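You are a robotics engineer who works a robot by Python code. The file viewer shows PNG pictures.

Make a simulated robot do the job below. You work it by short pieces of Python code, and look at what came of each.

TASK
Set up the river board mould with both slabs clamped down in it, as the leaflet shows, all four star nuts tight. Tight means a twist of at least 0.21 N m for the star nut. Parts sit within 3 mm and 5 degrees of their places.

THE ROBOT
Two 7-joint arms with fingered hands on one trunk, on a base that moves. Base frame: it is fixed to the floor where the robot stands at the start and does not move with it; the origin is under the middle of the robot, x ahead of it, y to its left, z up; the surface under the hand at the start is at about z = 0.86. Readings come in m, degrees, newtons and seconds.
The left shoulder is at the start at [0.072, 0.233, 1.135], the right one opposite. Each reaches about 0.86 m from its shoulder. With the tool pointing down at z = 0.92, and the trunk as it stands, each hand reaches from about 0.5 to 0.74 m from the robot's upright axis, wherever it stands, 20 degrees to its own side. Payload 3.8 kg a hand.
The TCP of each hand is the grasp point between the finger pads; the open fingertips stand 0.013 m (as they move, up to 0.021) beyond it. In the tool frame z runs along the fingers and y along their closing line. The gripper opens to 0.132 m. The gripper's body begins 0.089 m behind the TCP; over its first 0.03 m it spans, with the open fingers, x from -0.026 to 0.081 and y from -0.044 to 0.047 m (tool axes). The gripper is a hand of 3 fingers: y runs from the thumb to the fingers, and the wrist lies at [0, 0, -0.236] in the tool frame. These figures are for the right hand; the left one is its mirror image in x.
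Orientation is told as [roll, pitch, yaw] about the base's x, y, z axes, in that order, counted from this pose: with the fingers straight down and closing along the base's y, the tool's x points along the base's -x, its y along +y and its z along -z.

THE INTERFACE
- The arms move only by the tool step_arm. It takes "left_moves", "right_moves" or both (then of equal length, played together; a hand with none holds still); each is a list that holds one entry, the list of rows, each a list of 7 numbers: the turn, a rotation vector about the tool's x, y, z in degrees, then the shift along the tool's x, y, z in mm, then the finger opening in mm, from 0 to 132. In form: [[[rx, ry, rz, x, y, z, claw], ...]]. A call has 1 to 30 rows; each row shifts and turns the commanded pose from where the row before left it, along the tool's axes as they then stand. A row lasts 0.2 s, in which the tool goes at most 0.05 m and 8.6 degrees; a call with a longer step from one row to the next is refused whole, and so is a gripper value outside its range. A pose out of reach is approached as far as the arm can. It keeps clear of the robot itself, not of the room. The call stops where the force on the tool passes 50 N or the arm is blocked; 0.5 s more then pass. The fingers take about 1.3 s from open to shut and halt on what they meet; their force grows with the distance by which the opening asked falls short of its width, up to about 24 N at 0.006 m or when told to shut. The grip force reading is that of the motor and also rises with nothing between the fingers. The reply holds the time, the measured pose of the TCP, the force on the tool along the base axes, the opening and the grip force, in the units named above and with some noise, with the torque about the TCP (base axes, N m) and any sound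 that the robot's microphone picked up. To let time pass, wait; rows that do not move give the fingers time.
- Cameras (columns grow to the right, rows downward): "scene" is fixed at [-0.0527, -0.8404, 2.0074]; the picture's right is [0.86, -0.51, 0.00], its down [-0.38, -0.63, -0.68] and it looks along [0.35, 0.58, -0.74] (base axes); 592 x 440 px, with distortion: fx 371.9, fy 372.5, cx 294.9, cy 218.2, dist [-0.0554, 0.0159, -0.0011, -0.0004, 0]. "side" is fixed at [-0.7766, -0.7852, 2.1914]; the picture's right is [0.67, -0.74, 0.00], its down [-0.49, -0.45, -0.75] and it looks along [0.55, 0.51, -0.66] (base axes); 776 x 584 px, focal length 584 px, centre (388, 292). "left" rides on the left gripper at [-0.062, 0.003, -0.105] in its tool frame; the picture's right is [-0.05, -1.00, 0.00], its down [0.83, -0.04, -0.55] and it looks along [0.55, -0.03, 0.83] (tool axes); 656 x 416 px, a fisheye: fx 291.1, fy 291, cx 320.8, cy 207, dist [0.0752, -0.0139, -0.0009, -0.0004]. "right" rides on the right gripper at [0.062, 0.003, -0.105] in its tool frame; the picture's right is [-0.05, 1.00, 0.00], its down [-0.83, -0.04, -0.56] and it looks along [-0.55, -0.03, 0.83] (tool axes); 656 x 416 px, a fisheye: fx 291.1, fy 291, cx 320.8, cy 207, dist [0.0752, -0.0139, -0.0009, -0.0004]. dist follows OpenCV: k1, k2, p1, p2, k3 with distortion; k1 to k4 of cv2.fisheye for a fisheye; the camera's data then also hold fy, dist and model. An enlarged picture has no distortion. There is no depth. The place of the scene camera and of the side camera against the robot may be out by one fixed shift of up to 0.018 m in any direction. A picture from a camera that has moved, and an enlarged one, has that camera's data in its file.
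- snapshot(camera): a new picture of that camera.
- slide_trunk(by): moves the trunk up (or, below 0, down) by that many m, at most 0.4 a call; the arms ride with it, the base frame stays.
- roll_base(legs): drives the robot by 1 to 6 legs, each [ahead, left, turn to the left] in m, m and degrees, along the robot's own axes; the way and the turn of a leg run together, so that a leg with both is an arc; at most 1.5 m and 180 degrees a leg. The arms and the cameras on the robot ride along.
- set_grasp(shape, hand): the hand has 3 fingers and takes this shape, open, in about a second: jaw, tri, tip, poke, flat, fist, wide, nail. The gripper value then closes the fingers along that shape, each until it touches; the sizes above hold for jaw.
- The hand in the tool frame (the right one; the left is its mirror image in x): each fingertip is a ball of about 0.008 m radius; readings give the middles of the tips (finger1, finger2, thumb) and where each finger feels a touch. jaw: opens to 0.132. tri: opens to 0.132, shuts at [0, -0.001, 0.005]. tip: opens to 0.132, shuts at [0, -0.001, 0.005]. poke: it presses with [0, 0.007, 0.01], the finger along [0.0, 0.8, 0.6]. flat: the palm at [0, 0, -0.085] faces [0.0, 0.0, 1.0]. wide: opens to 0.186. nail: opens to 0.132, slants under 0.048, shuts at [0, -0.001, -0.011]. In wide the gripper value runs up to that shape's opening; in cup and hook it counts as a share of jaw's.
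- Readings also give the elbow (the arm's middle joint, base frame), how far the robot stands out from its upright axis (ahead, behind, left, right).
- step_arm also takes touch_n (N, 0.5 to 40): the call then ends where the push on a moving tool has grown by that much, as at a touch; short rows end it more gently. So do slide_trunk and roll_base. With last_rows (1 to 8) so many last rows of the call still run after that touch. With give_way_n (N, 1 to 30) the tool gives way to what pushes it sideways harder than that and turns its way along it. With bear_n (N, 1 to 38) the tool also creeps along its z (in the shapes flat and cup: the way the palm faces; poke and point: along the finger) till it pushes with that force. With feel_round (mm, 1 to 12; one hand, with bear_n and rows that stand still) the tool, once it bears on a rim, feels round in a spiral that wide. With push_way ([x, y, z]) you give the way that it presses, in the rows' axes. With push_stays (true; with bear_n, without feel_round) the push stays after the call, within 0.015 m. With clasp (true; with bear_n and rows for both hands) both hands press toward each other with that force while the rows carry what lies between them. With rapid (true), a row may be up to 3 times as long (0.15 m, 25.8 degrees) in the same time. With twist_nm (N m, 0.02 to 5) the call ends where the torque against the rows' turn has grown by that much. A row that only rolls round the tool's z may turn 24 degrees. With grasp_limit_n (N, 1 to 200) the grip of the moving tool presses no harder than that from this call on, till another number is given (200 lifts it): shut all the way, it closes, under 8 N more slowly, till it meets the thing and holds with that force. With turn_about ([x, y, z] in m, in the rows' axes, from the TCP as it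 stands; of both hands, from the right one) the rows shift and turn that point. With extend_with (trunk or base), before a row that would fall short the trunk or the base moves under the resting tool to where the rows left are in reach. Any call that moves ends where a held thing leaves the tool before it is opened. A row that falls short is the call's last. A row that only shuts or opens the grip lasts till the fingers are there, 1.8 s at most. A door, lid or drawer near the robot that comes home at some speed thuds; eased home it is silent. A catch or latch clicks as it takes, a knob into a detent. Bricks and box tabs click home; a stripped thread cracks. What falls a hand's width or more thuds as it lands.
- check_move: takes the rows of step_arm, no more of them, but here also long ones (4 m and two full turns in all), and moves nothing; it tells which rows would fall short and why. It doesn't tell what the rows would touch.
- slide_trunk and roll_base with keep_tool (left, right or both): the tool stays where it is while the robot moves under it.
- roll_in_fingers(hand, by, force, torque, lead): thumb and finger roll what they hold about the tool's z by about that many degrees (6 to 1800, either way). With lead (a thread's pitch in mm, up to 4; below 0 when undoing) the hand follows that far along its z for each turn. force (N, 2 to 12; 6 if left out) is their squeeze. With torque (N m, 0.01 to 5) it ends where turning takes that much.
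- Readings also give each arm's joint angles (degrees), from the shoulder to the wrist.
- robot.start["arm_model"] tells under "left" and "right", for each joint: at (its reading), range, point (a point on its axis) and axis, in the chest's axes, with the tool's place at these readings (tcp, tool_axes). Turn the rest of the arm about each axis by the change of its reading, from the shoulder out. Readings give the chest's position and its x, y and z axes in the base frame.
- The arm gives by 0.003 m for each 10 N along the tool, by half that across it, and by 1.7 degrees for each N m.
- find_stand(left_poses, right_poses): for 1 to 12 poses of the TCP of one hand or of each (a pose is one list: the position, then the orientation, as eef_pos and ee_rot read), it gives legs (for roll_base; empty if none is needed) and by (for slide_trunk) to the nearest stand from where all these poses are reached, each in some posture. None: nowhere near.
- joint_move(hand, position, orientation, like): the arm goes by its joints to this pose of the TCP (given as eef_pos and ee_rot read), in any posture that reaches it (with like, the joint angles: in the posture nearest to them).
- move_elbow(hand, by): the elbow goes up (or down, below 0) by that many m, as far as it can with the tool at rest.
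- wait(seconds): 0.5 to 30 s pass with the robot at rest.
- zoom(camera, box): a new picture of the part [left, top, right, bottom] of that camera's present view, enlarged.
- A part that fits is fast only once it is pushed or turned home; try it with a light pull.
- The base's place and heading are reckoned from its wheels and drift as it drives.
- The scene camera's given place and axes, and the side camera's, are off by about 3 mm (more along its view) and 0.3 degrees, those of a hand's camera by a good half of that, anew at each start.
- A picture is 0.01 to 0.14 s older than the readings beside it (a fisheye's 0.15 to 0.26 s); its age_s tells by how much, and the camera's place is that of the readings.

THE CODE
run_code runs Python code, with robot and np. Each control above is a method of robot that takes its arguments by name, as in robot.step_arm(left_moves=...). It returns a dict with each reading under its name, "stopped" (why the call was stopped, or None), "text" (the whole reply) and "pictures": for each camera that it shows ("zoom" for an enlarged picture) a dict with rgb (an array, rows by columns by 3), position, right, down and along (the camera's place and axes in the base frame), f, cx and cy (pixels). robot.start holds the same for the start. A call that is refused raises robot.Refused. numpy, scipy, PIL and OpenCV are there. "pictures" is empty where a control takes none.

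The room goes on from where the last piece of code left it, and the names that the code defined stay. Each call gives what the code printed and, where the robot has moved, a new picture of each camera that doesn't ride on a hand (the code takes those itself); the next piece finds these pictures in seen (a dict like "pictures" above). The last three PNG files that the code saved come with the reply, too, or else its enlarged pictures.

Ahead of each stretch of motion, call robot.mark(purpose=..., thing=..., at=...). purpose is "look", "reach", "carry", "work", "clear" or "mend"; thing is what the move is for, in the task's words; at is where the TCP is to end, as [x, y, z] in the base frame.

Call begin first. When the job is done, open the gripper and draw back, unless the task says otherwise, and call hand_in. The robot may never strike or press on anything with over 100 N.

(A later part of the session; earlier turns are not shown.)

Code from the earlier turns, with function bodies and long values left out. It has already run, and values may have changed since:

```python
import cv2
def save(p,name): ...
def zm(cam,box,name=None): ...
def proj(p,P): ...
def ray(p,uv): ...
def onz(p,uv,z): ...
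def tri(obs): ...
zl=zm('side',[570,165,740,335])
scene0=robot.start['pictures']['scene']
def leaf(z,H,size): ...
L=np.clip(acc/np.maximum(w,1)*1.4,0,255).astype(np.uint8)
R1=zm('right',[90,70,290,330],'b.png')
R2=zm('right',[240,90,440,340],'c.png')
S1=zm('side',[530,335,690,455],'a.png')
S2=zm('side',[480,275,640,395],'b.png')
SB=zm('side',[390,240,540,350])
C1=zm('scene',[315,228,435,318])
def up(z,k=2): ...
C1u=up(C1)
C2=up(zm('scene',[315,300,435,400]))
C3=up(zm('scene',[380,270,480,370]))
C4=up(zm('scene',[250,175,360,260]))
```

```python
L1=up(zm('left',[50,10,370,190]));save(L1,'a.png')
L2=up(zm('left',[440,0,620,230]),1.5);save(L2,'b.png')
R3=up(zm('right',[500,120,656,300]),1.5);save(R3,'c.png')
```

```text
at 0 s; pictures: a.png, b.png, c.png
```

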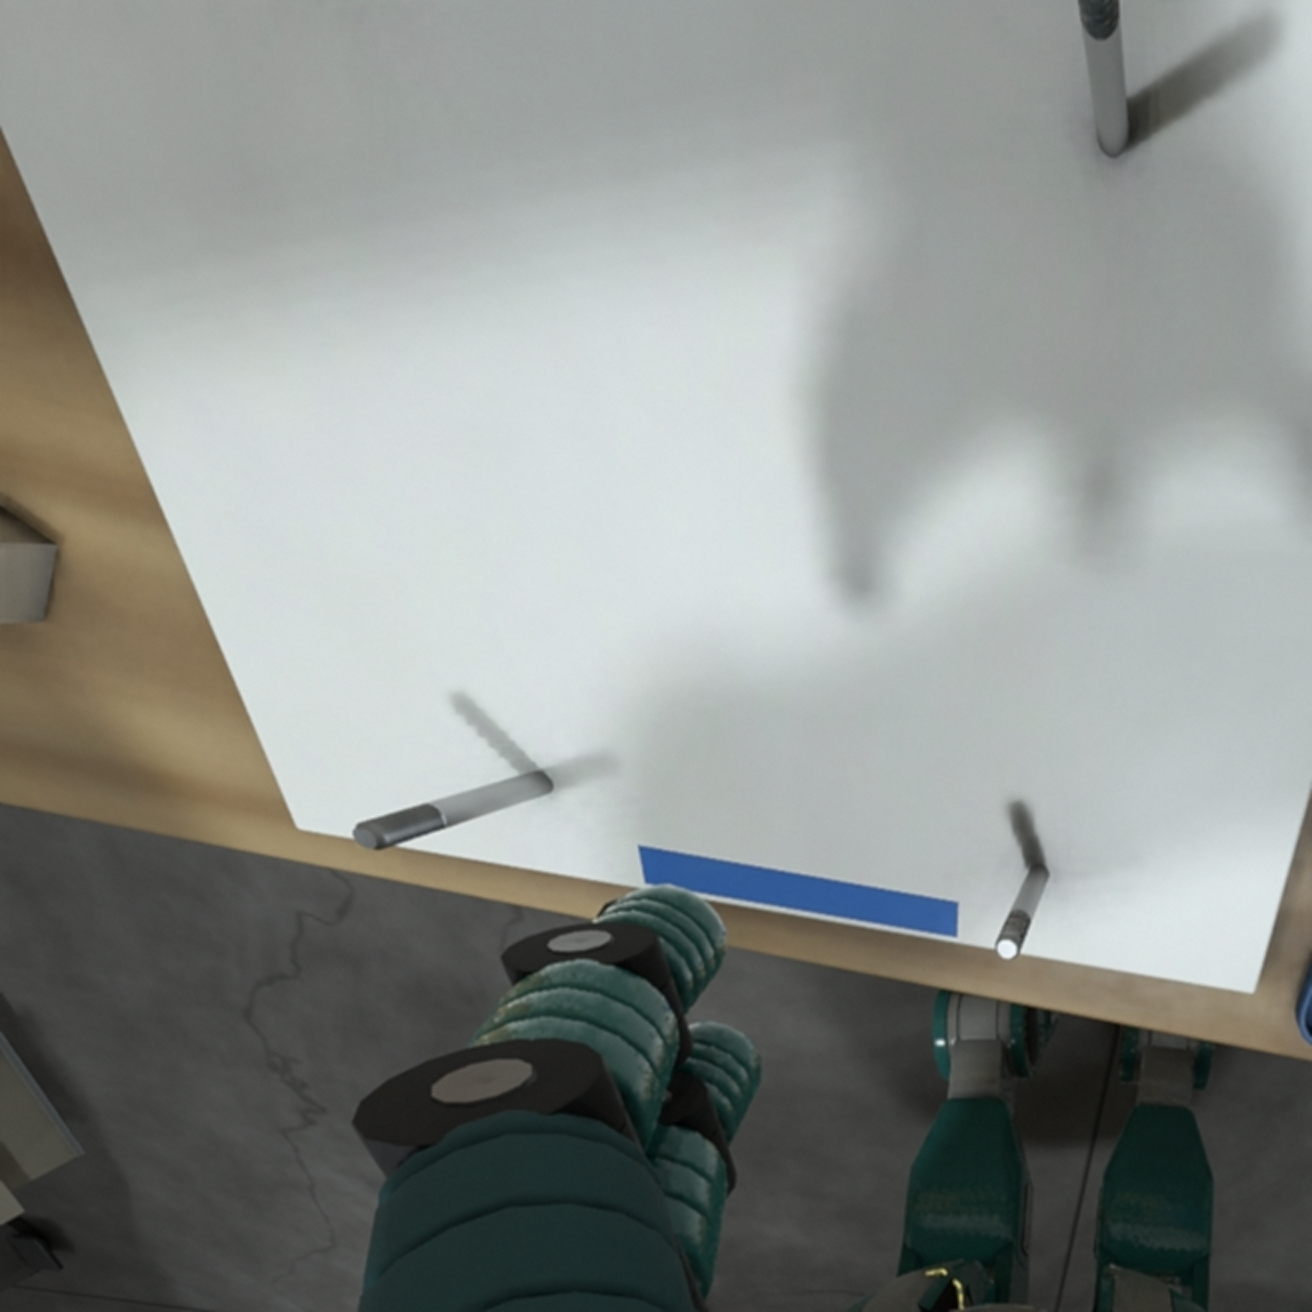

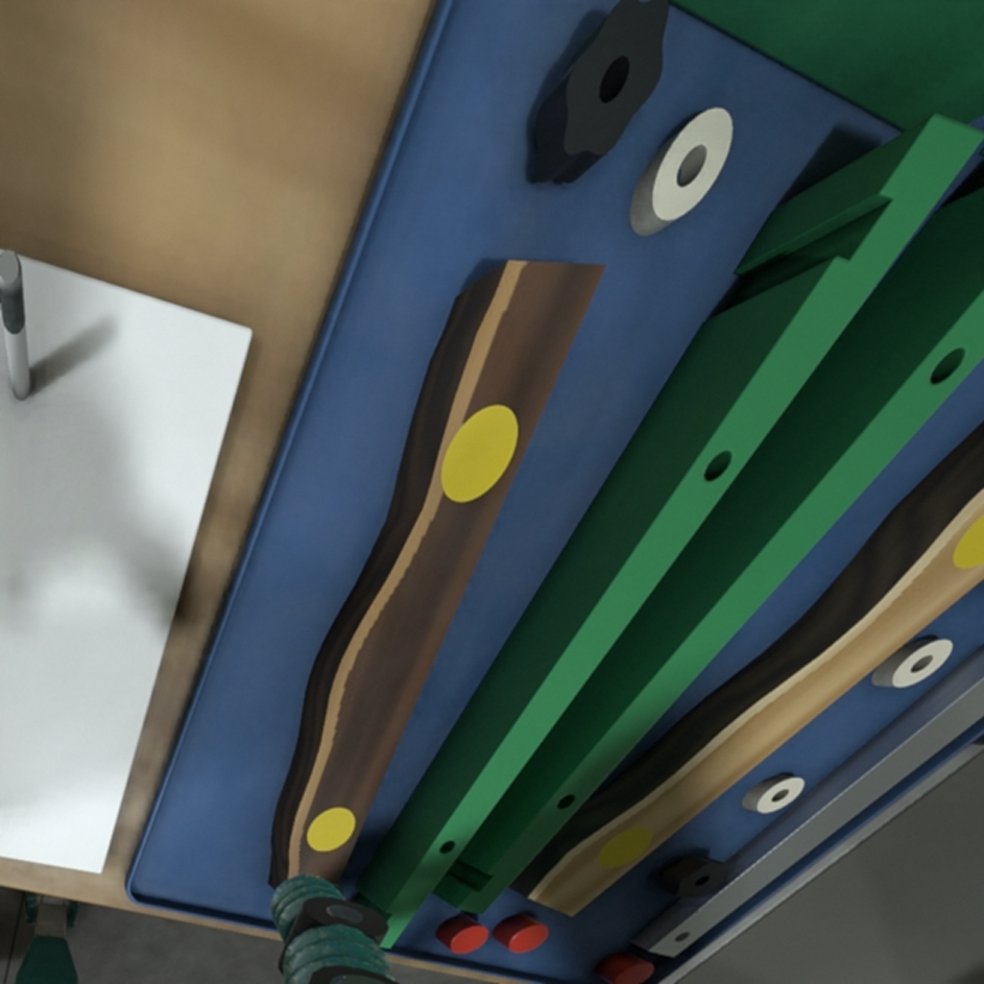

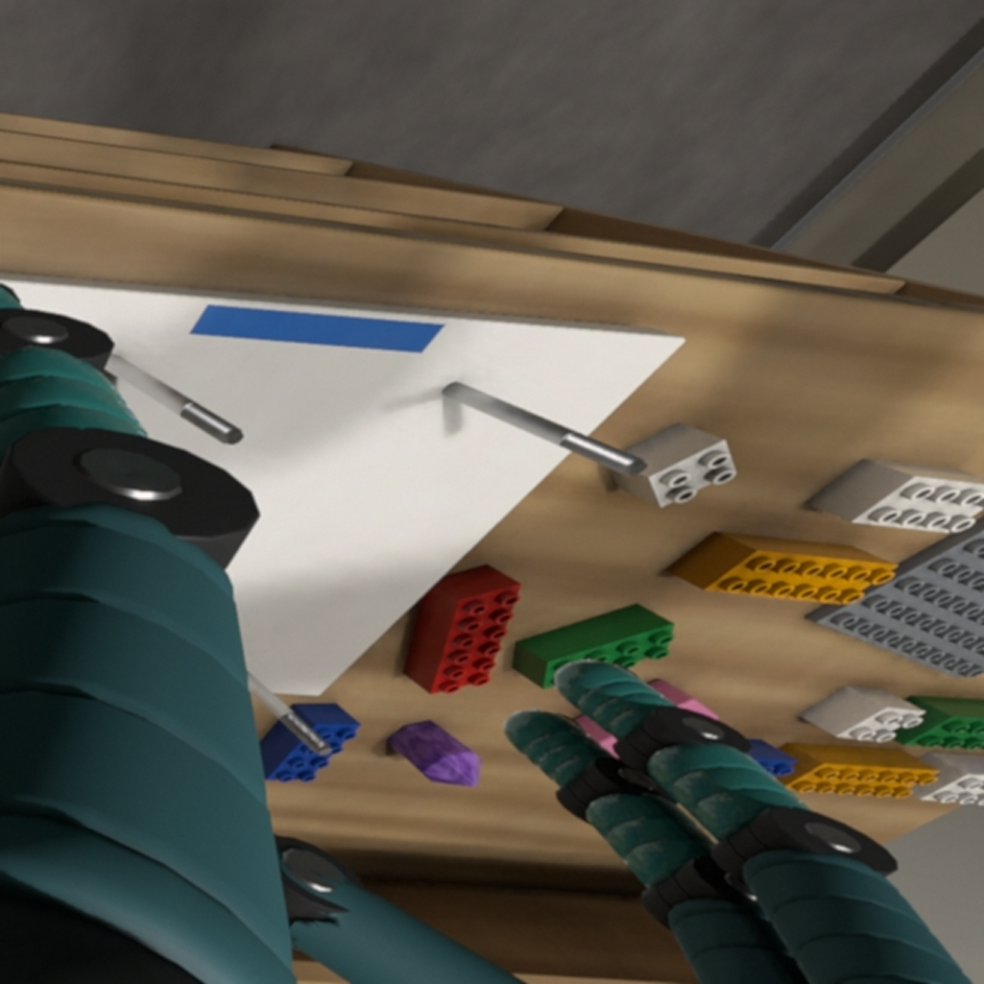

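```python
from scipy.optimize import least_squares
from scipy.spatial.transform import Rotation as Rot
views={'R1':('right',R1),'R2':('right',R2),'R3':('right',R3),'L1':('left',L1),'L2':('left',L2),'C1':('scene',C1u),'C2':('scene',C2),'C3':('scene',C3),'C4':('scene',C4),'S1':('side',S1),'S2':('side',S2),'SB':('side',SB)}
obs={
'dn':{'R2':(401,218),'L2':(331,829)},
'df':{'R2':(395,453),'L2':(480,453),'C1':(466,338)},
'an':{'R2':(272,237),'L2':(447,847),'C1':(190,676)},
'af':{'R2':(256,475),'L2':(718,465),'C1':(628,495)},
'bn':{'R2':(171,295),'L2':(566,801),'C1':(367,760),'S1':(186,141)},
'bf':{'R2':(163,510),'L2':(948,366),'C1':(820,595),'S2':(611,301)},
'ln':{'R1':(436,289),'C2':(449,295),'L2':(625,847)},
'lf':{'R1':(425,473),'C2':(897,195),'S1':(500,153)},
'p1':{'R1':(500,152),'C2':(169,284)},
'p2':{'R1':(422,161),'C2':(251,386),'S1':(195,349)},
'p3':{'C2':(369,721),'S1':(357,499)},
'w1':{'R2':(329,519),'C1':(708,351),'L2':(692,165)},
'w2':{'R1':(349,414),'C2':(873,395),'S1':(535,264),'L2':(924,663)},
'w3':{'C2':(694,483),'S1':(464,335),'L2':(781,795)},
'n1':{'R2':(395,536),'C1':(644,235),'L2':(614,79)},
'n2':{'R1':(357,469),'C2':(995,328),'S1':(587,208)},
'n3':{'R1':(303,262),'C2':(539,522),'S1':(397,372),'L2':(703,879)},
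'n4':{'C2':(1121,449),'S1':(683,251)},
'bar1n':{'R1':(213,183),'C2':(485,700),'S1':(414,471),'L2':(682,937)},
'bar1f':{'C2':(960,510),'S1':(615,307)},
'bar2l':{'C1':(897,285),'S2':(557,153)},
'bar2r':{'C3':(641,243),'S1':(560,16)},
'cNL':{'L1':(298,828),'R3':(686,338),'C4':(104,235),'SB':(46,214)},
'cNR':{'L1':(1256,993),'SB':(441,512)},
'cFL':{'R3':(319,696),'SB':(317,65)},
'cFR':{'L2':(252,328),'C4':(1076,675),'R2':(552,474)},
'bl1':{'L1':(638,845),'R3':(422,352),'C4':(246,421),'SB':(190,294)},
'bl2':{'L1':(958,902),'R3':(190,333),'C4':(357,631),'SB':(317,390)},
'bl3':{'L1':(957,937),'R3':(208,305),'C4':(322,643),'SB':(299,399)},
'bl4':{'R3':(445,324),'C4':(212,431),'SB':(172,303)},
'sNL':{'L1':(365,836),'R3':(640,466),'C4':(252,227),'SB':(181,174)},
'sNR':{'L1':(1007,948),'R3':(237,437),'C4':(427,545),'SB':(379,316)},
'sFL':{'R3':(327,751),'SB':(385,62)},
'sFR':{'L2':(8,265),'C4':(895,396)},
}
def cor(p,x):
    q=dict(p);R=Rot.from_rotvec(x[3:6]).as_matrix()
    q['position']=p['position']+x[:3]
    for k in('right','down','along'):q[k]=R@p[k]
    return q
names=list(obs);cams=['left','right','scene','side']
X0=np.array([tri([(views[v][1],uv) for v,uv in obs[n].items()])[0] for n in names])
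def unpack(x):
    c={k:x[6*i:6*i+6].copy() for i,k in enumerate(cams)};sh=x[24:27]
    c['scene'][:3]+=sh;c['side'][:3]+=sh
    return c,x[27:].reshape(-1,3)
def res(x):
    c,X=unpack(x);r=[]
    V={v:cor(views[v][1],c[views[v][0]]) for v in views}
    for n,P in zip(names,X):
        for v,uv in obs[n].items(): r+=list((proj(V[v],P)[0]-uv)/1.0)
    for i,k in enumerate(cams):
        s=(0.002,0.003) if i<2 else (0.003,0.005)
        r+=list(x[6*i:6*i+3]/s[0])+list(x[6*i+3:6*i+6]/s[1])
    r+=list(x[24:27]/0.01)
    return np.array(r)
sol=least_squares(res,np.r_[np.zeros(27),X0.ravel()],loss='soft_l1',x_scale=0.001)
cc,X=unpack(sol.x);print(cc,sol.x[24:27])
V={v:cor(views[v][1],cc[views[v][0]]) for v in views}
PT=dict(zip(names,X))
for n in names: print(n,PT[n],{v:tuple(np.round(proj(V[v],PT[n])[0]-uv,1)) for v,uv in obs[n].items()}.__repr__().replace('np.float64',''))
```

```text
{'left': array([-0.0026, -0.0022,  0.0008, -0.0016, -0.0009, -0.0032]), 'right': array([ 0.0035,  0.0018, -0.001 , -0.0002,  0.0007,  0.0013]), 'scene': array([-0.003 ,  0.0051,  0.003 ,  0.0012, -0.0005,  0.0019]), 'side': array([-0.0069,  0.002 ,  0.0076,  0.0034, -0.0009, -0.0012])} [-0.0046  0.0034  0.0049]
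dn [ 0.3961 -0.2716  0.887 ] {'R2': ((-0.1), (0.2)), 'L2': ((-0.2), (0.1))}
df [ 0.5757 -0.267   0.887 ] {'R2': ((-0.3), (0.5)), 'L2': ((-0.4), (0.5)), 'C1': ((0.6), (-0.3))}
an [ 0.394  -0.3415  0.9052] {'R2': ((0.2), (-0.4)), 'L2': ((0.4), (-0.2)), 'C1': ((0.0), (-0.1))}
af [ 0.5725 -0.3614  0.9051] {'R2': ((0.5), (0.3)), 'L2': ((0.1), (-0.0)), 'C1': ((-0.1), (0.4))}
bn [ 0.4273 -0.399   0.9051] {'R2': ((0.3), (-0.3)), 'L2': ((0.1), (-0.1)), 'C1': ((-0.2), (-0.4)), 'S1': ((1.2), (0.6))}
bf [ 0.6038 -0.4287  0.9053] {'R2': ((-0.4), (0.5)), 'L2': ((0.0), (-0.2)), 'C1': ((-0.1), (0.1)), 'S2': ((-0.6), (0.4))}
ln [ 0.3935 -0.4852  0.8872] {'R1': ((-0.1), (0.2)), 'C2': ((0.1), (-0.0)), 'L2': ((-0.2), (0.2))}
lf [ 0.5648 -0.5402  0.8867] {'R1': ((-0.1), (-0.3)), 'C2': ((0.1), (-0.0)), 'S1': ((-0.1), (-0.2))}
p1 [ 0.3083 -0.426   0.881 ] {'R1': ((-0.0), (0.4)), 'C2': ((-0.2), (0.1))}
p2 [ 0.3119 -0.4742  0.88  ] {'R1': ((0.3), (1.2)), 'C2': ((-0.7), (1.2)), 'S1': ((0.2), (-1.1))}
p3 [ 0.2785 -0.5917  0.8805] {'C2': ((-0.1), (-0.3)), 'S1': ((0.3), (0.4))}
w1 [ 0.6589 -0.3122  0.873 ] {'R2': ((-0.7), (0.2)), 'C1': ((-1.0), (0.4)), 'L2': ((-0.0), (-0.4))}
w2 [ 0.5093 -0.5918  0.8735] {'R1': ((-0.2), (0.4)), 'C2': ((0.1), (-0.1)), 'S1': ((0.4), (-0.4)), 'L2': ((-0.4), (0.2))}
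w3 [ 0.4311 -0.5835  0.8733] {'C2': ((0.2), (0.4)), 'S1': ((-0.3), (-0.6)), 'L2': ((-0.1), (0.0))}
n1 [ 0.6674 -0.2618  0.884 ] {'R2': ((0.5), (-0.1)), 'C1': ((0.1), (0.1)), 'L2': ((0.1), (0.0))}
n2 [ 0.5604 -0.598   0.8842] {'R1': ((-0.0), (0.4)), 'C2': ((0.0), (-0.0)), 'S1': ((-0.1), (0.2))}
n3 [ 0.3704 -0.5687  0.884 ] {'R1': ((0.0), (-0.4)), 'C2': ((1.2), (-0.0)), 'S1': ((-0.4), (-0.2)), 'L2': ((-0.3), (0.8))}
n4 [ 0.5675 -0.6547  0.8832] {'C2': ((-0.2), (-0.5)), 'S1': ((0.8), (0.8))}
bar1n [ 0.3174 -0.6062  0.8793] {'R1': ((0.1), (-0.8)), 'C2': ((0.2), (-0.4)), 'S1': ((-0.2), (0.6)), 'L2': ((0.5), (-0.0))}
bar1f [ 0.5036 -0.641   0.8796] {'C2': ((0.1), (0.1)), 'S1': ((-0.2), (-0.2))}
bar2l [ 0.7387 -0.3286  0.8796] {'C1': ((-0.0), (-0.2)), 'S2': ((0.1), (0.3))}
bar2r [ 0.7068 -0.5166  0.8827] {'C3': ((0.1), (0.2)), 'S1': ((-0.2), (-0.3))}
cNL [0.402  0.2453 0.8814] {'L1': ((0.4), (-0.4)), 'R3': ((0.3), (0.1)), 'C4': ((-0.1), (-0.1)), 'SB': ((-0.0), (-0.2))}
cNR [ 0.3522 -0.1189  0.881 ] {'L1': ((0.1), (-0.0)), 'SB': ((-0.1), (-0.0))}
cFL [0.6573 0.2106 0.8818] {'R3': ((0.0), (-0.2)), 'SB': ((0.2), (-0.2))}
cFR [ 0.6084 -0.1525  0.8807] {'L2': ((0.2), (-0.2)), 'C4': ((-0.3), (-0.1)), 'R2': ((-0.2), (-0.4))}
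bl1 [0.4023 0.1204 0.8827] {'L1': ((0.4), (-0.0)), 'R3': ((0.2), (-0.1)), 'C4': ((0.8), (-0.3)), 'SB': ((-1.2), (0.2))}
bl2 [0.3862 0.0026 0.8827] {'L1': ((0.1), (-0.1)), 'R3': ((0.3), (-0.1)), 'C4': ((0.4), (0.5)), 'SB': ((-0.6), (-0.7))}
bl3 [0.3719 0.0044 0.8829] {'L1': ((-0.0), (-0.4)), 'R3': ((0.6), (-0.6)), 'C4': ((0.1), (-0.0)), 'SB': ((1.4), (0.3))}
bl4 [0.3882 0.1231 0.882 ] {'R3': ((0.3), (-0.1)), 'C4': ((0.4), (-0.1)), 'SB': ((-0.1), (0.7))}
sNL [0.4232 0.1483 0.9561] {'L1': ((-0.4), (0.6)), 'R3': ((-0.9), (1.2)), 'C4': ((-0.5), (0.0)), 'SB': ((-0.2), (0.5))}
sNR [ 0.399  -0.0294  0.9564] {'L1': ((-0.0), (0.2)), 'R3': ((-1.0), (-0.1)), 'C4': ((-0.3), (-0.4)), 'SB': ((-0.2), (-0.6))}
sFL [0.6094 0.1219 0.9569] {'R3': ((0.1), (-0.7)), 'SB': ((0.5), (-0.6))}
sFR [ 0.5869 -0.0547  0.9559] {'L2': ((0.1), (-0.1)), 'C4': ((-0.2), (0.1))}
at 0 s; pictures: none, as the robot has not moved
```

```python
def vert(p,uvt,uvb,zt):
    P=onz(p,uvt,zt)
    zs=np.arange(zt-0.1,zt+0.1,0.0001)
    e=np.linalg.norm(proj(p,np.c_[np.full_like(zs,P[0]),np.full_like(zs,P[1]),zs])-uvb,axis=1)
    return P,round(zs[e.argmin()],4),round(e.min(),1)
print('railA',vert(V['C1'],(835,442),(815,500),.9052))
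print('railB',vert(V['C1'],(1034,550),(1011,608),.9052))
print('railB',vert(V['C2'],(207,149),(203,193),.9052))
print('dark',vert(V['C1'],(608,316),(600,349),.887))
print('light',vert(V['C2'],(1050,217),(1037,244),.887))
print('light',vert(V['S1'],(586,143),(577,168),.887))
print('bar',vert(V['S1'],(653,307),(647,323),.8795))
print('base',vert(V['SB'],(441,512),(440,526),.8813),vert(V['C4'],(1076,675),(1071,697),.8813))
print('E1',vert(V['C1'],(921,472),(899,524),.905),'E2',vert(V['S1'],(746,157),(729,197),.905),vert(V['C3'],(818,579),(787,626),.905))
def ortho(p,x0,x1,y0,y1,z,s=0.0005,grid=0.05):
    # rows: x downward from x1 to x0 ; cols: y from y1 to y0
    xs=np.arange(x1,x0,-s);ys=np.arange(y1,y0,-s)
    YY,XX=np.meshgrid(ys,xs);P=np.c_[XX.ravel(),YY.ravel(),np.full(XX.size,z)]
    ps=p if isinstance(p,list) else [p]
    out=np.zeros(XX.shape+(3,),np.uint8)
    for p in ps[::-1]:
        uv=proj(p,P).astype(np.float32);ok=((P-p['position'])@p['along']>0.01)
        uv[~ok]=-10
        im=cv2.remap(p['rgb'],uv[:,0].reshape(XX.shape),uv[:,1].reshape(XX.shape),cv2.INTER_LINEAR)
        h,w=p['rgb'].shape[:2]
        m=((uv[:,0]>0)&(uv[:,0]<w-1)&(uv[:,1]>0)&(uv[:,1]<h-1)).reshape(XX.shape)
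        out[m]=im[m]
    if grid:
        for gx in np.arange(np.ceil(x0/grid)*grid,x1,grid):
            r=int(round((x1-gx)/s));cv2.line(out,(0,r),(12,r),(255,255,0),1);cv2.putText(out,'%.3f'%gx,(14,r+4),0,0.4,(255,255,0),1)
        for gy in np.arange(np.ceil(y0/grid)*grid,y1,grid):
            c=int(round((y1-gy)/s));cv2.line(out,(c,0),(c,12),(255,255,0),1);cv2.putText(out,'%.3f'%gy,(c-20,24),0,0.4,(255,255,0),1)
    return out
Cs=[V['C1'],V['C2'],V['C3']]
save(ortho(Cs,.22,.82,-.75,-.15,.9052),'a.png')
save(ortho(Cs,.22,.82,-.75,-.15,.887),'b.png')
save(ortho([V['R2'],V['R1']],.22,.82,-.75,-.15,.887),'c.png')
```

```text
railA (array([ 0.6523, -0.3822,  0.9052]), np.float64(0.8674), np.float64(1.3))
railB (array([ 0.6821, -0.4536,  0.9052]), np.float64(0.8674), np.float64(3.2))
railB (array([ 0.3434, -0.3973,  0.9052]), np.float64(0.8701), np.float64(2.6))
dark (array([ 0.6285, -0.2865,  0.887 ]), np.float64(0.8657), np.float64(1.1))
light (array([ 0.6082, -0.5767,  0.887 ]), np.float64(0.8656), np.float64(2.2))
light (array([ 0.608, -0.576,  0.887]), np.float64(0.8643), np.float64(1.7))
bar (array([ 0.5188, -0.6577,  0.8795]), np.float64(0.8651), np.float64(1.5))
base (array([ 0.3521, -0.1191,  0.8813]), np.float64(0.869), np.float64(0.8)) (array([ 0.6081, -0.153 ,  0.8813]), np.float64(0.8681), np.float64(1.1))
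E1 (array([ 0.6704, -0.408 ,  0.905 ]), np.float64(0.8705), np.float64(0.9)) E2 (array([ 0.6428, -0.6552,  0.905 ]), np.float64(0.8692), np.float64(2.4)) (array([ 0.6452, -0.656 ,  0.905 ]), np.float64(0.8668), np.float64(2.8))
at 0 s; pictures: a.png, b.png, c.png
```

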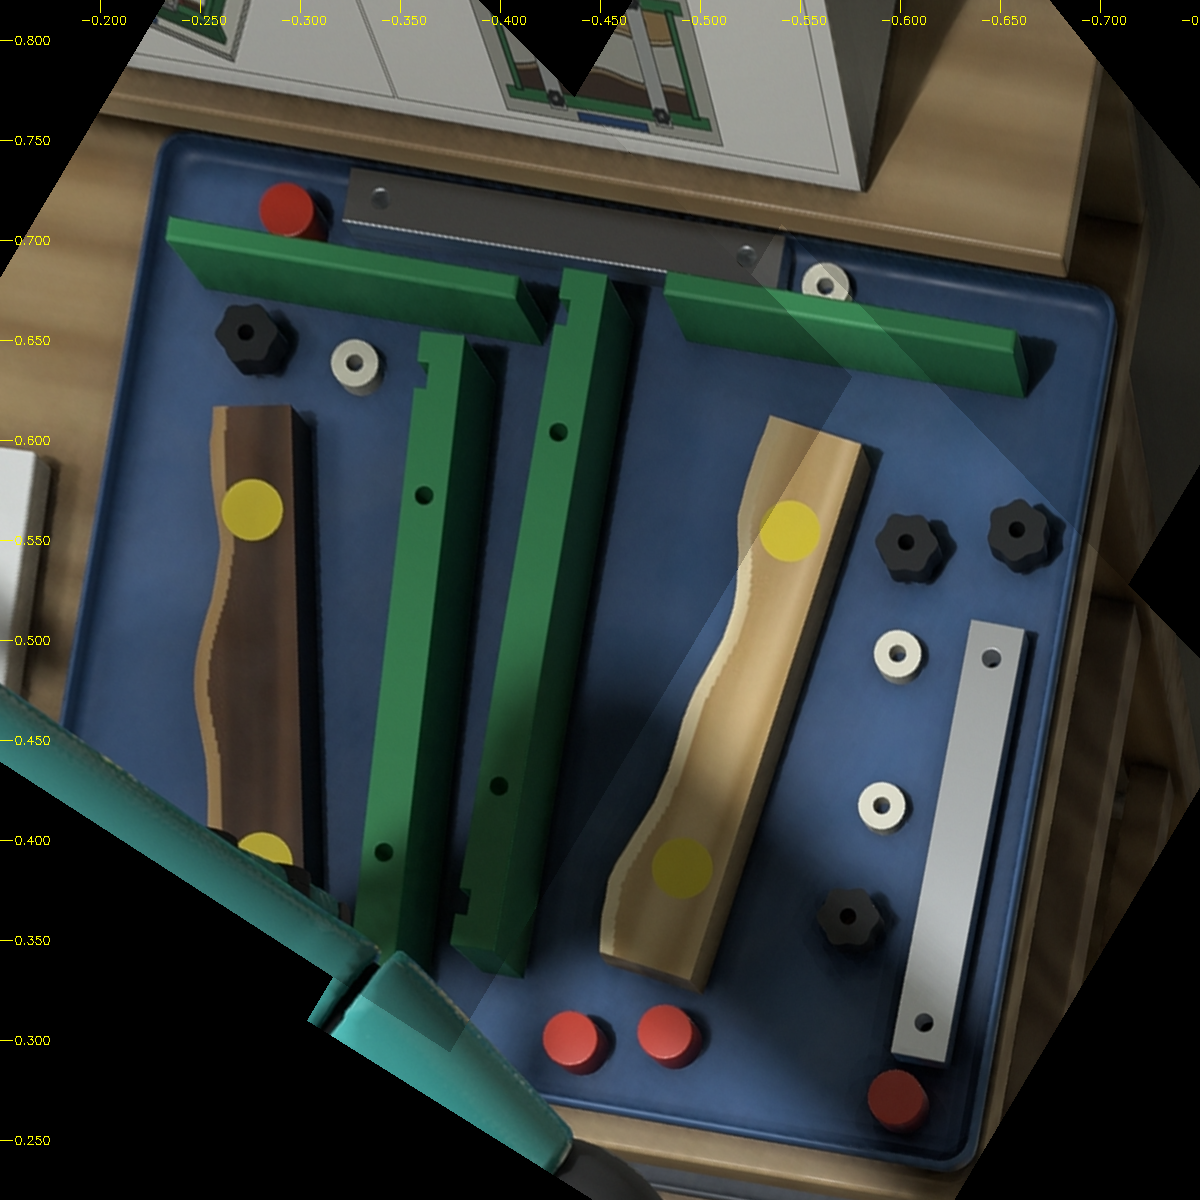

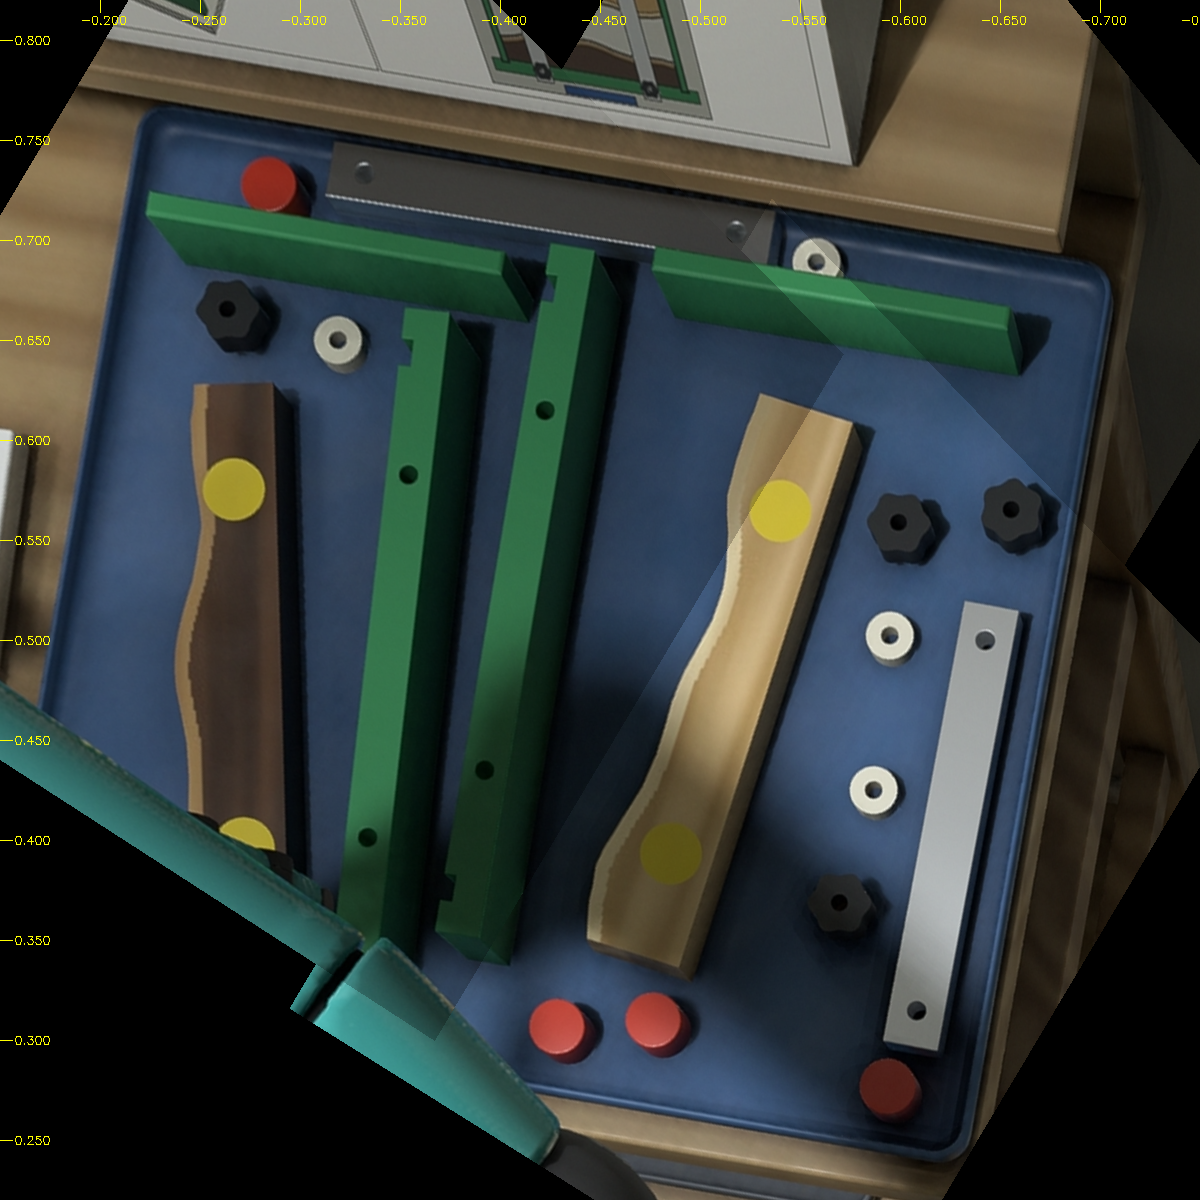

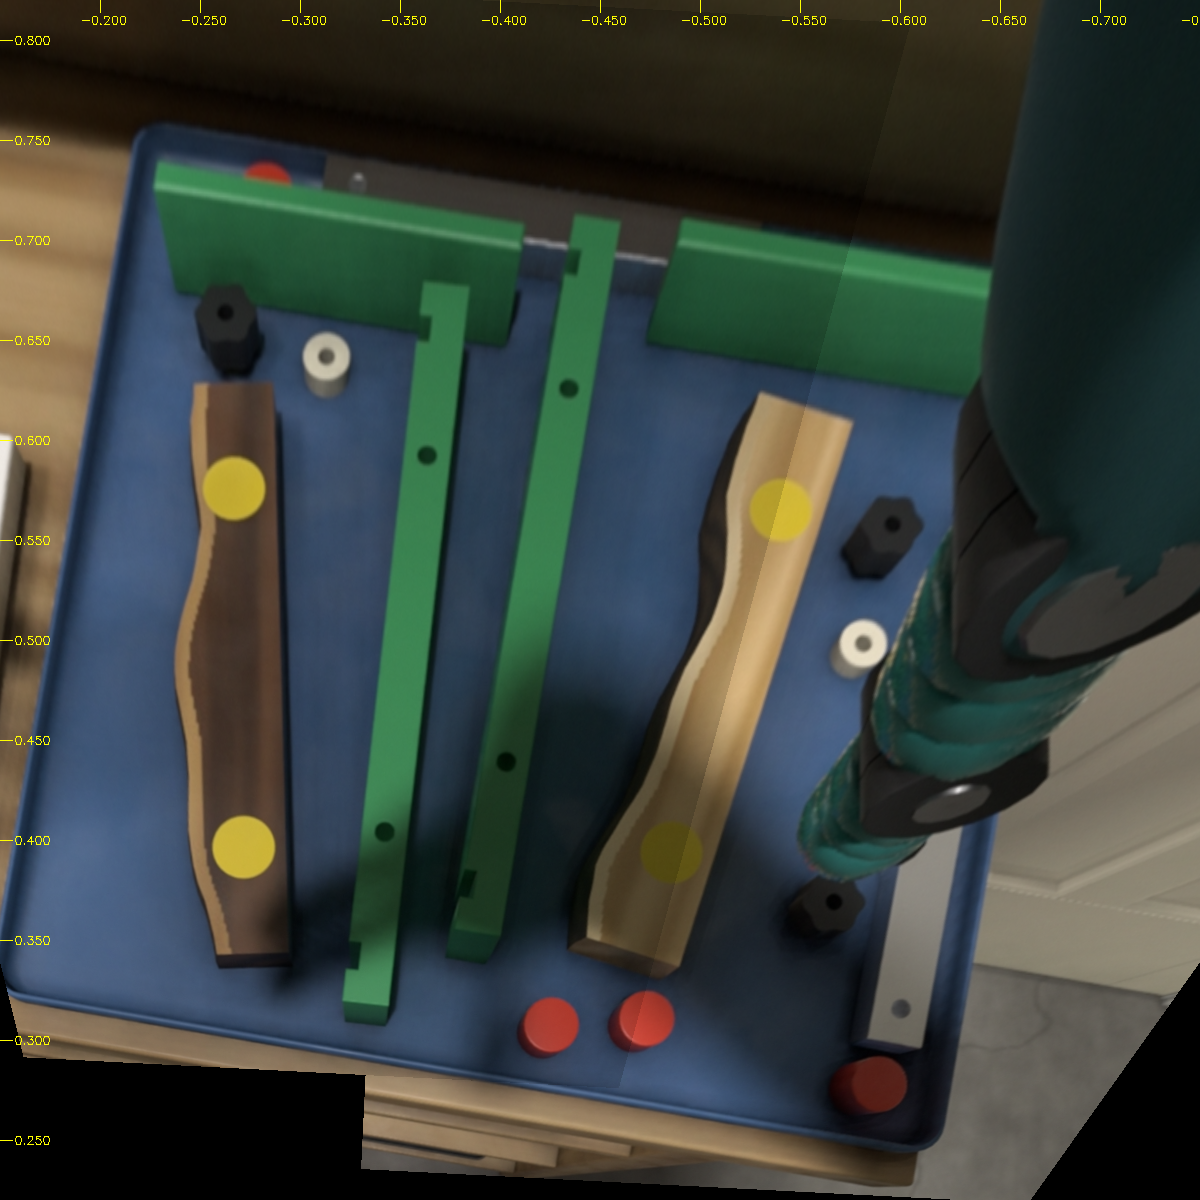

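```python
AM=robot.start['arm_model']
R0=np.diag([-1.,1,-1])
def rpy2R(r): return Rot.from_euler('xyz',r,degrees=True).as_matrix()@R0
def R2rpy(R): return Rot.from_matrix(R@R0.T).as_euler('xyz',degrees=True)
def chest(st): return np.array(st['chest position']),np.array(st['chest axes']).T
def fk(h,q,ch,full=False):
    m=AM[h];R=np.eye(3);t=np.zeros(3);pts=[];axs=[]
    for i in range(7):
        a=np.array(m['axis'][i]);a=a/np.linalg.norm(a);p=np.array(m['point'][i])
        pts.append(R@p+t);axs.append(R@a)
        Ri=Rot.from_rotvec(a*np.radians(q[i]-m['at'][i])).as_matrix()
        t=R@(p-Ri@p)+t;R=R@Ri
    P=R@np.array(m['tcp'])+t;RR=R@np.array(m['tool_axes']).T
    c,C=ch
    if full: return C@P+c,C@RR,np.array(pts)@C.T+c,np.array(axs)@C.T
    return C@P+c,C@RR
st=robot.start
for h in('left','right'):
    P,R,pts,axs=fk(h,st[h+'_joint angles'],chest(st),True);print(P,R2rpy(R));print(pts)
def ik(h,P,R,ch,q0,margin=3,n=80):
    rg=np.array(AM[h]['range']);q=np.clip(np.array(q0,float),rg[:,0]+margin,rg[:,1]-margin)
    for it in range(n):
        p,r,pts,axs=fk(h,q,ch,True)
        e=np.r_[P-p,0.3*Rot.from_matrix(R@r.T).as_rotvec()]
        if np.linalg.norm(e)<3e-4:break
        J=np.r_[np.cross(axs,p-pts).T,0.3*axs.T]
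        w=np.ones(7)
        for k in range(3):
            Jw=J*w;dq=np.degrees(w*(Jw.T@np.linalg.solve(Jw@Jw.T+1e-4*np.eye(6),e)))
            bad=((q<=rg[:,0]+margin+1e-6)&(dq<0))|((q>=rg[:,1]-margin-1e-6)&(dq>0))
            if not bad.any():break
            w[bad]=0
        dq*=min(1,15/max(abs(dq).max(),1e-9))
        q=np.clip(q+dq,rg[:,0]+margin,rg[:,1]-margin)
    return q,np.linalg.norm(e)
poses={'railA':[.483,-.351,.89,0,0,-6],'railB':[.516,-.414,.89,0,0,-10],'near':[.411,.059,.91,0,0,-98],'far':[.598,.034,.91,0,0,82],'far2':[.598,.034,.91,0,0,-98],'near2':[.411,.059,.91,0,0,82],
'E1':[.69,-.32,.89,0,0,-100],'E2':[.665,-.57,.89,0,0,-98],'EL':[.525,.195,.91,0,0,-8],'ER':[.484,-.10,.91,0,0,-8],'bar2':[.723,-.42,.875,0,0,-100],'w4':[.69,-.56,.875,0,0,0],'p1':[.308,-.426,.875,0,0,0],'p3':[.2785,-.59,.875,0,0,0],'sFL':[.609,.122,.95,0,0,0],'sNR':[.399,-.029,.95,0,0,0]}
for k,p in poses.items():
    r=robot.find_stand(right_poses=[p]);q,e=ik('right',np.array(p[:3]),rpy2R(p[3:]),chest(st),st['right_joint angles'])
    print(k,r['text'],'|',q.round(0),round(e,4))
```

```text
[ 0.4334 -0.0736  1.0725] [0.0242 0.0392 0.1211]
[[ 0.0465  0.1734  1.1098]
 [ 0.0722  0.2321  1.1355]
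 [ 0.1594  0.2359  1.1769]
 [ 0.3641  0.2151  1.2742]
 [ 0.4043  0.1259  1.2938]
 [ 0.4335 -0.0737  1.3089]
 [ 0.4335 -0.0737  1.2539]]
[ 0.2815 -0.3378  1.1226] [ 0.0118 -0.006   0.0112]
[[ 0.0465 -0.1744  1.1098]
 [ 0.0608 -0.2419  1.1093]
 [ 0.0716 -0.3345  1.135 ]
 [ 0.1172 -0.5425  1.2154]
 [ 0.1792 -0.4901  1.2734]
 [ 0.2814 -0.338   1.3589]
 [ 0.2815 -0.3379  1.3039]]
railA legs: []
by: 0.0 | [-31. 144.  31.  96. -52.  55. 120.] 0.0
railB legs: []
by: 0.0 | [-38. 144.  31.  81. -46.  59. 109.] 0.0
near legs: []
by: 0.0 | [-35. 144.  42. 141.  13. -13. 169.] 0.2727
far legs: [[0.075, 0.15, 0.0]]
by: 0.0 | [-63. 144.  95.  92. -85.  67.  87.] 0.3266
far2 legs: [[0.075, 0.15, 0.0]]
by: 0.0 | [-34. 144.  37. 114.  -1.  11. 169.] 0.3057
near2 legs: [[0.075, 0.075, 0.0]]
by: 0.0 | [-63. 144.  99. 115. -86.  70. 106.] 0.2616
E1 legs: [[0.15, 0.0, 0.0]]
by: 0.0 | [-50. 144.  39.  67. -24.  49. 169.] 0.1728
E2 legs: [[0.15, -0.15, 0.0]]
by: 0.0 | [-63. 144.  52.  41. -43.  65. 169.] 0.0954
EL legs: [[0.15, 0.15, 0.0]]
by: 0.0 | [-63. 144.  95. 104. -77.  56. 169.] 0.3545
ER legs: [[0.0, 0.075, 0.0]]
by: 0.0 | [-63. 144.  90. 111. -79.  69. 162.] 0.084
bar2 legs: [[0.15, 0.0, 0.0], [0.0, 0.0, 15.0]]
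by: 0.0 | [-63. 144.  56.  52. -38.  56. 169.] 0.1557
w4 legs: [[0.15, -0.225, 0.0]]
by: 0.0 | [-63. 144.  55.  47. -50.  61.  80.] 0.1128
p1 legs: []
by: 0.0 | [  1.  76.  29. 130. -95. 104. 123.] 0.0
p3 legs: []
by: 0.0 | [-23.  76.  49. 106. -95.  97.  90.] 0.0
sFL legs: [[0.075, 0.15, 0.0], [0.0, 0.0, 15.0]]
by: 0.0 | [-63. 144. 103.  98. -89.  66. 169.] 0.3596
sNR legs: []
by: -0.1 | [-59. 144.  96. 119. -74.  73. 169.] 0.1118
at 0 s; pictures: scene, side
```

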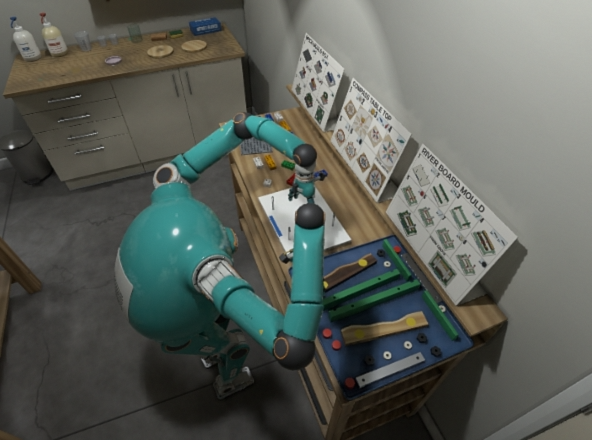

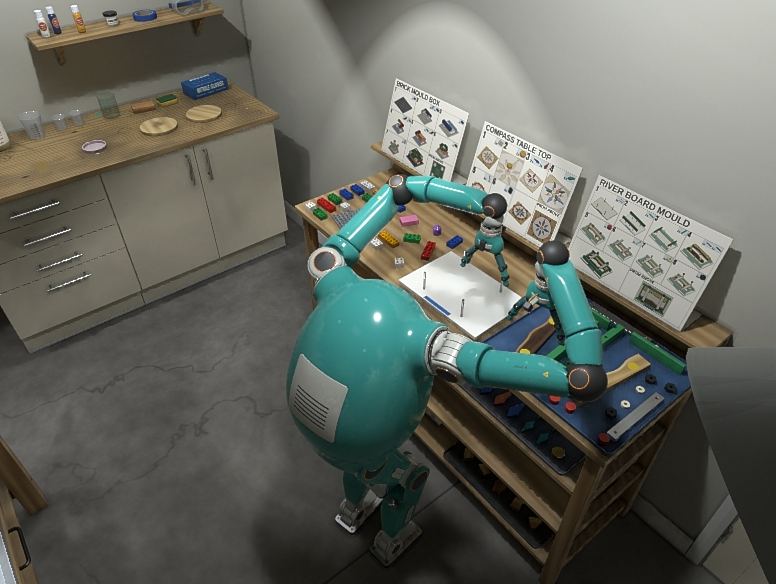

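```python
ks=['railA','near','far','E1','E2','EL','bar2','w4','p1','p3','sFL','sNR']
print(robot.find_stand(right_poses=[poses[k] for k in ks])['text'])
print(robot.find_stand(right_poses=[poses[k] for k in ['railA','railB','near','far']])['text'])
print(robot.find_stand(right_poses=[poses[k] for k in ['railA','railB','near','far','E1','E2','EL','ER']])['text'])
S3=zm('side',[640,290,776,420],'a.png')
S4=zm('side',[310,400,560,584],'b.png')
C5=up(zm('scene',[150,180,350,420]));save(C5,'c.png')
```

```text
legs: [[0.075, -0.15, 0.0], [0.0, 0.0, 60.0]]
by: -0.1
legs: [[0.075, 0.15, 0.0]]
by: 0.0
legs: [[0.0, -0.15, 0.0], [0.0, 0.0, 60.0]]
by: 0.0
at 0 s; pictures: scene, side, a.png, b.png, c.png
```

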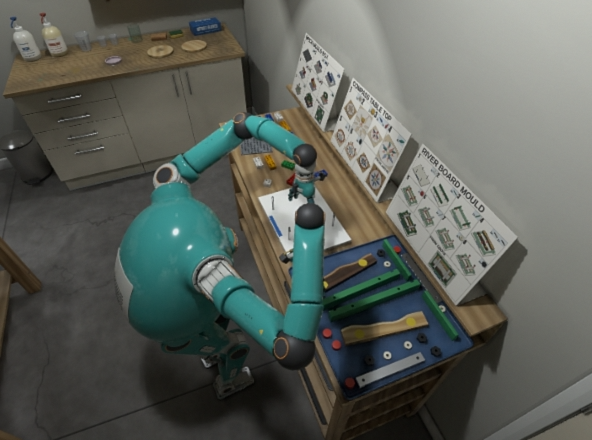

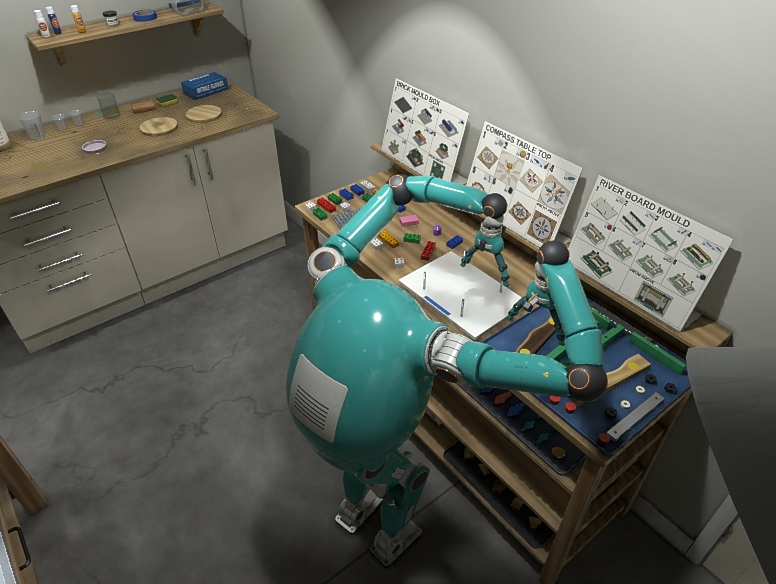

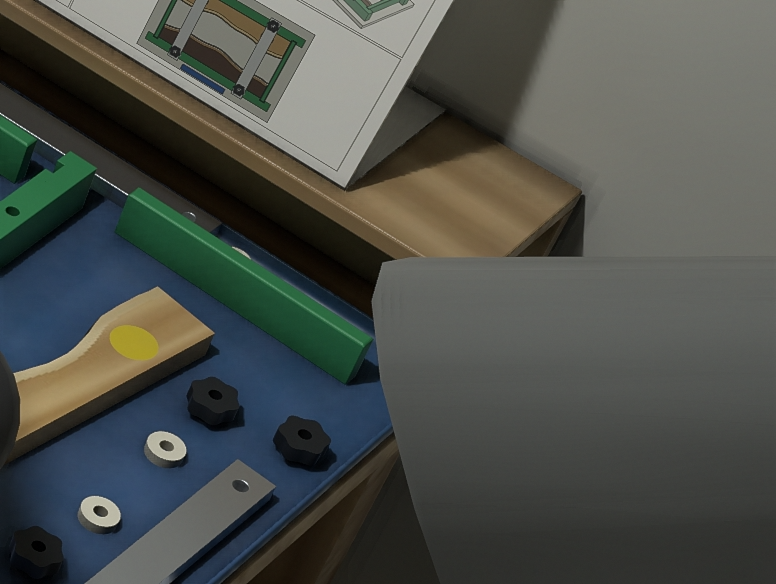

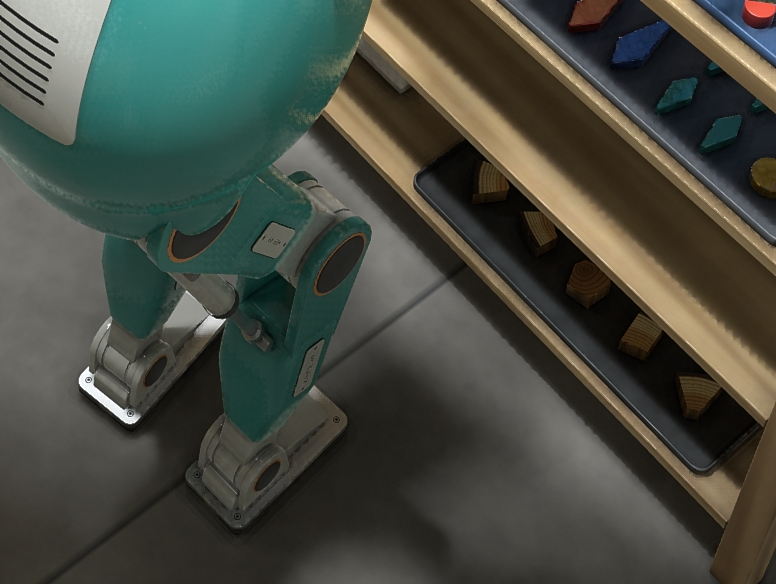

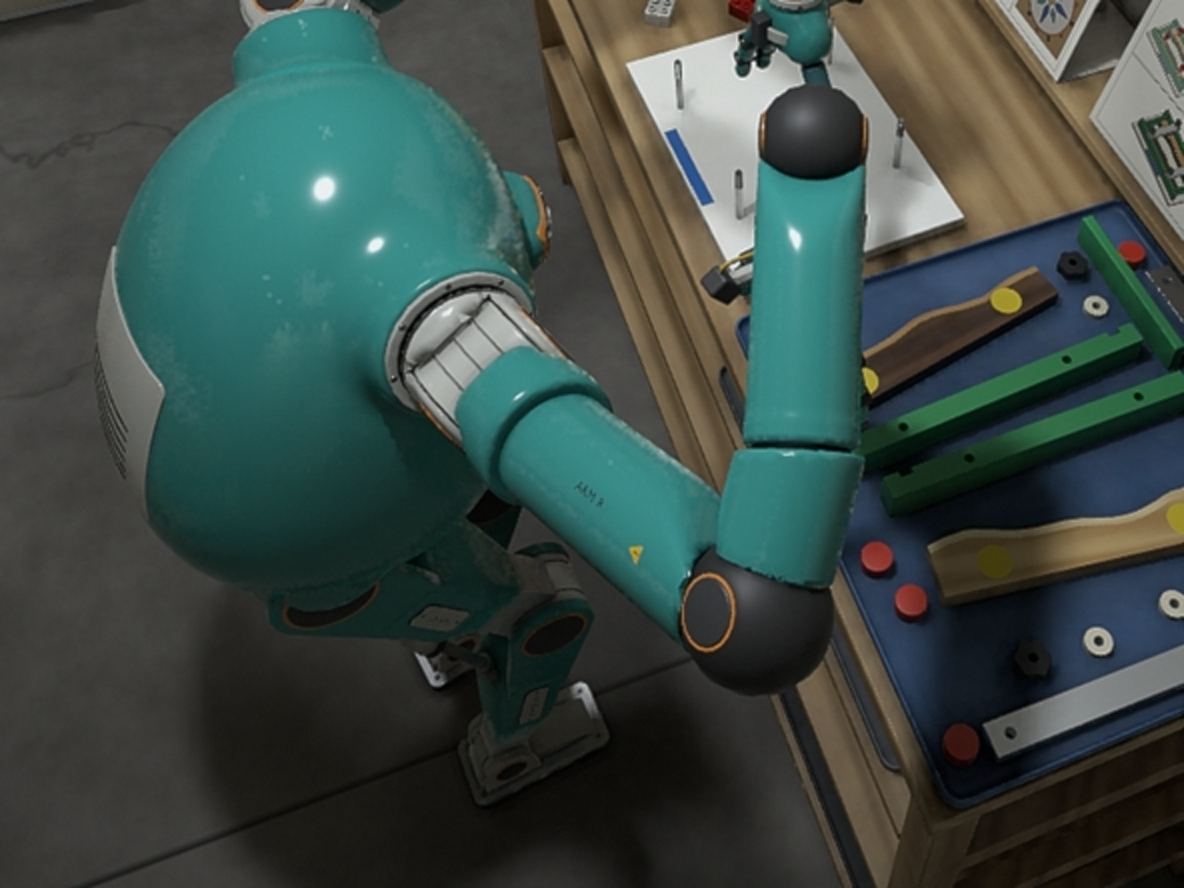

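```python
cs=lambda p:cor(p,cc['side']);cn=lambda p:cor(p,cc['scene'])
print('knee',tri([(cn(C5),(555,632)),(cs(S4),(340,264))]))
print('toe',tri([(cn(C5),(601,730)),(cs(S4),(337,420))]))
pl=robot.snapshot(camera='left')['pictures']['left'];pr=robot.snapshot(camera='right')['pictures']['right']
print('chestcam',tri([(cn(C5),(545,215)),(cor(pl,cc['left']),(264,342))]))
P,_=tri([(V['C3'],(817,318)),(cs(S3),(347,187))]);print('leaflet br',P,_)
print('leaflet tr',tri([(cn(scene0),(518,237)),(cs(zl),(657,256))]),'tl',tri([(cn(scene0),(424,145)),(cs(zl),(196,35))]))
zsh=P[2]
print('shelf edge',onz(V['C3'],(955,577),zsh),onz(V['C1'],(765,0),zsh),onz(cs(S3),(0,25),zsh),onz(cs(S3),(410,252),zsh))
print('table edge',onz(V['L1'],(0,803),.866),onz(V['L1'],(1310,1060),.866),onz(V['R1'],(122,13),.866))
print('tray rim',onz(V['C1'],(770,72),.875),onz(V['C3'],(968,660),.875),onz(V['C2'],(350,872),.875))
```

```text
knee (array([ 0.0712, -0.1448,  0.4251]), [array([0.4, 1.4]), array([-0.8, -1.5])])
toe (array([ 0.0997, -0.1327,  0.0185]), [array([0.7, 2.3]), array([-1.5, -2.4])])
chestcam (array([ 0.1897, -0.0212,  1.0062]), [array([0.9, 1.2]), array([-1.1,  0.7])])
leaflet br [ 0.6471 -0.6069  1.0164] [array([0. , 0.1]), array([ 0.2, -0.2])]
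leaflet tr (array([ 0.7281, -0.6182,  1.3018]), [array([0.1, 0.1]), array([-0.1, -0.4])]) tl (array([ 0.8059, -0.204 ,  1.295 ]), [array([-0. , -0.7]), array([0.7, 2.5])])
shelf edge [ 0.6135 -0.6964  1.0164] [ 0.6898 -0.268   1.0164] [ 0.643  -0.3715  1.0164] [ 0.617  -0.658   1.0164]
table edge [0.4011 0.371  0.866 ] [ 0.312  -0.1507  0.866 ] [ 0.2275 -0.6219  0.866 ]
tray rim [ 0.7716 -0.2184  0.875 ] [ 0.6875 -0.7012  0.875 ] [ 0.2457 -0.6264  0.875 ]
at 0 s; pictures: none, as the robot has not moved
```

```python
R4=up(zm('right',[170,260,440,416]));save(R4,'a.png')
C6=up(zm('scene',[280,100,520,350]))
S5=zm('side',[400,170,740,400])
a=ortho(cn(C6),.55,.95,-.8,.3,1.0164,s=0.001);b=ortho(cs(S5),.55,.95,-.8,.3,1.0164,s=0.001);c=ortho(cor(pr,cc['right']),.55,.95,-.8,.3,1.0164,s=0.001)
save(np.vstack([a,b,c]),'b.png')
```

```text
at 0 s; pictures: a.png, b.png
```

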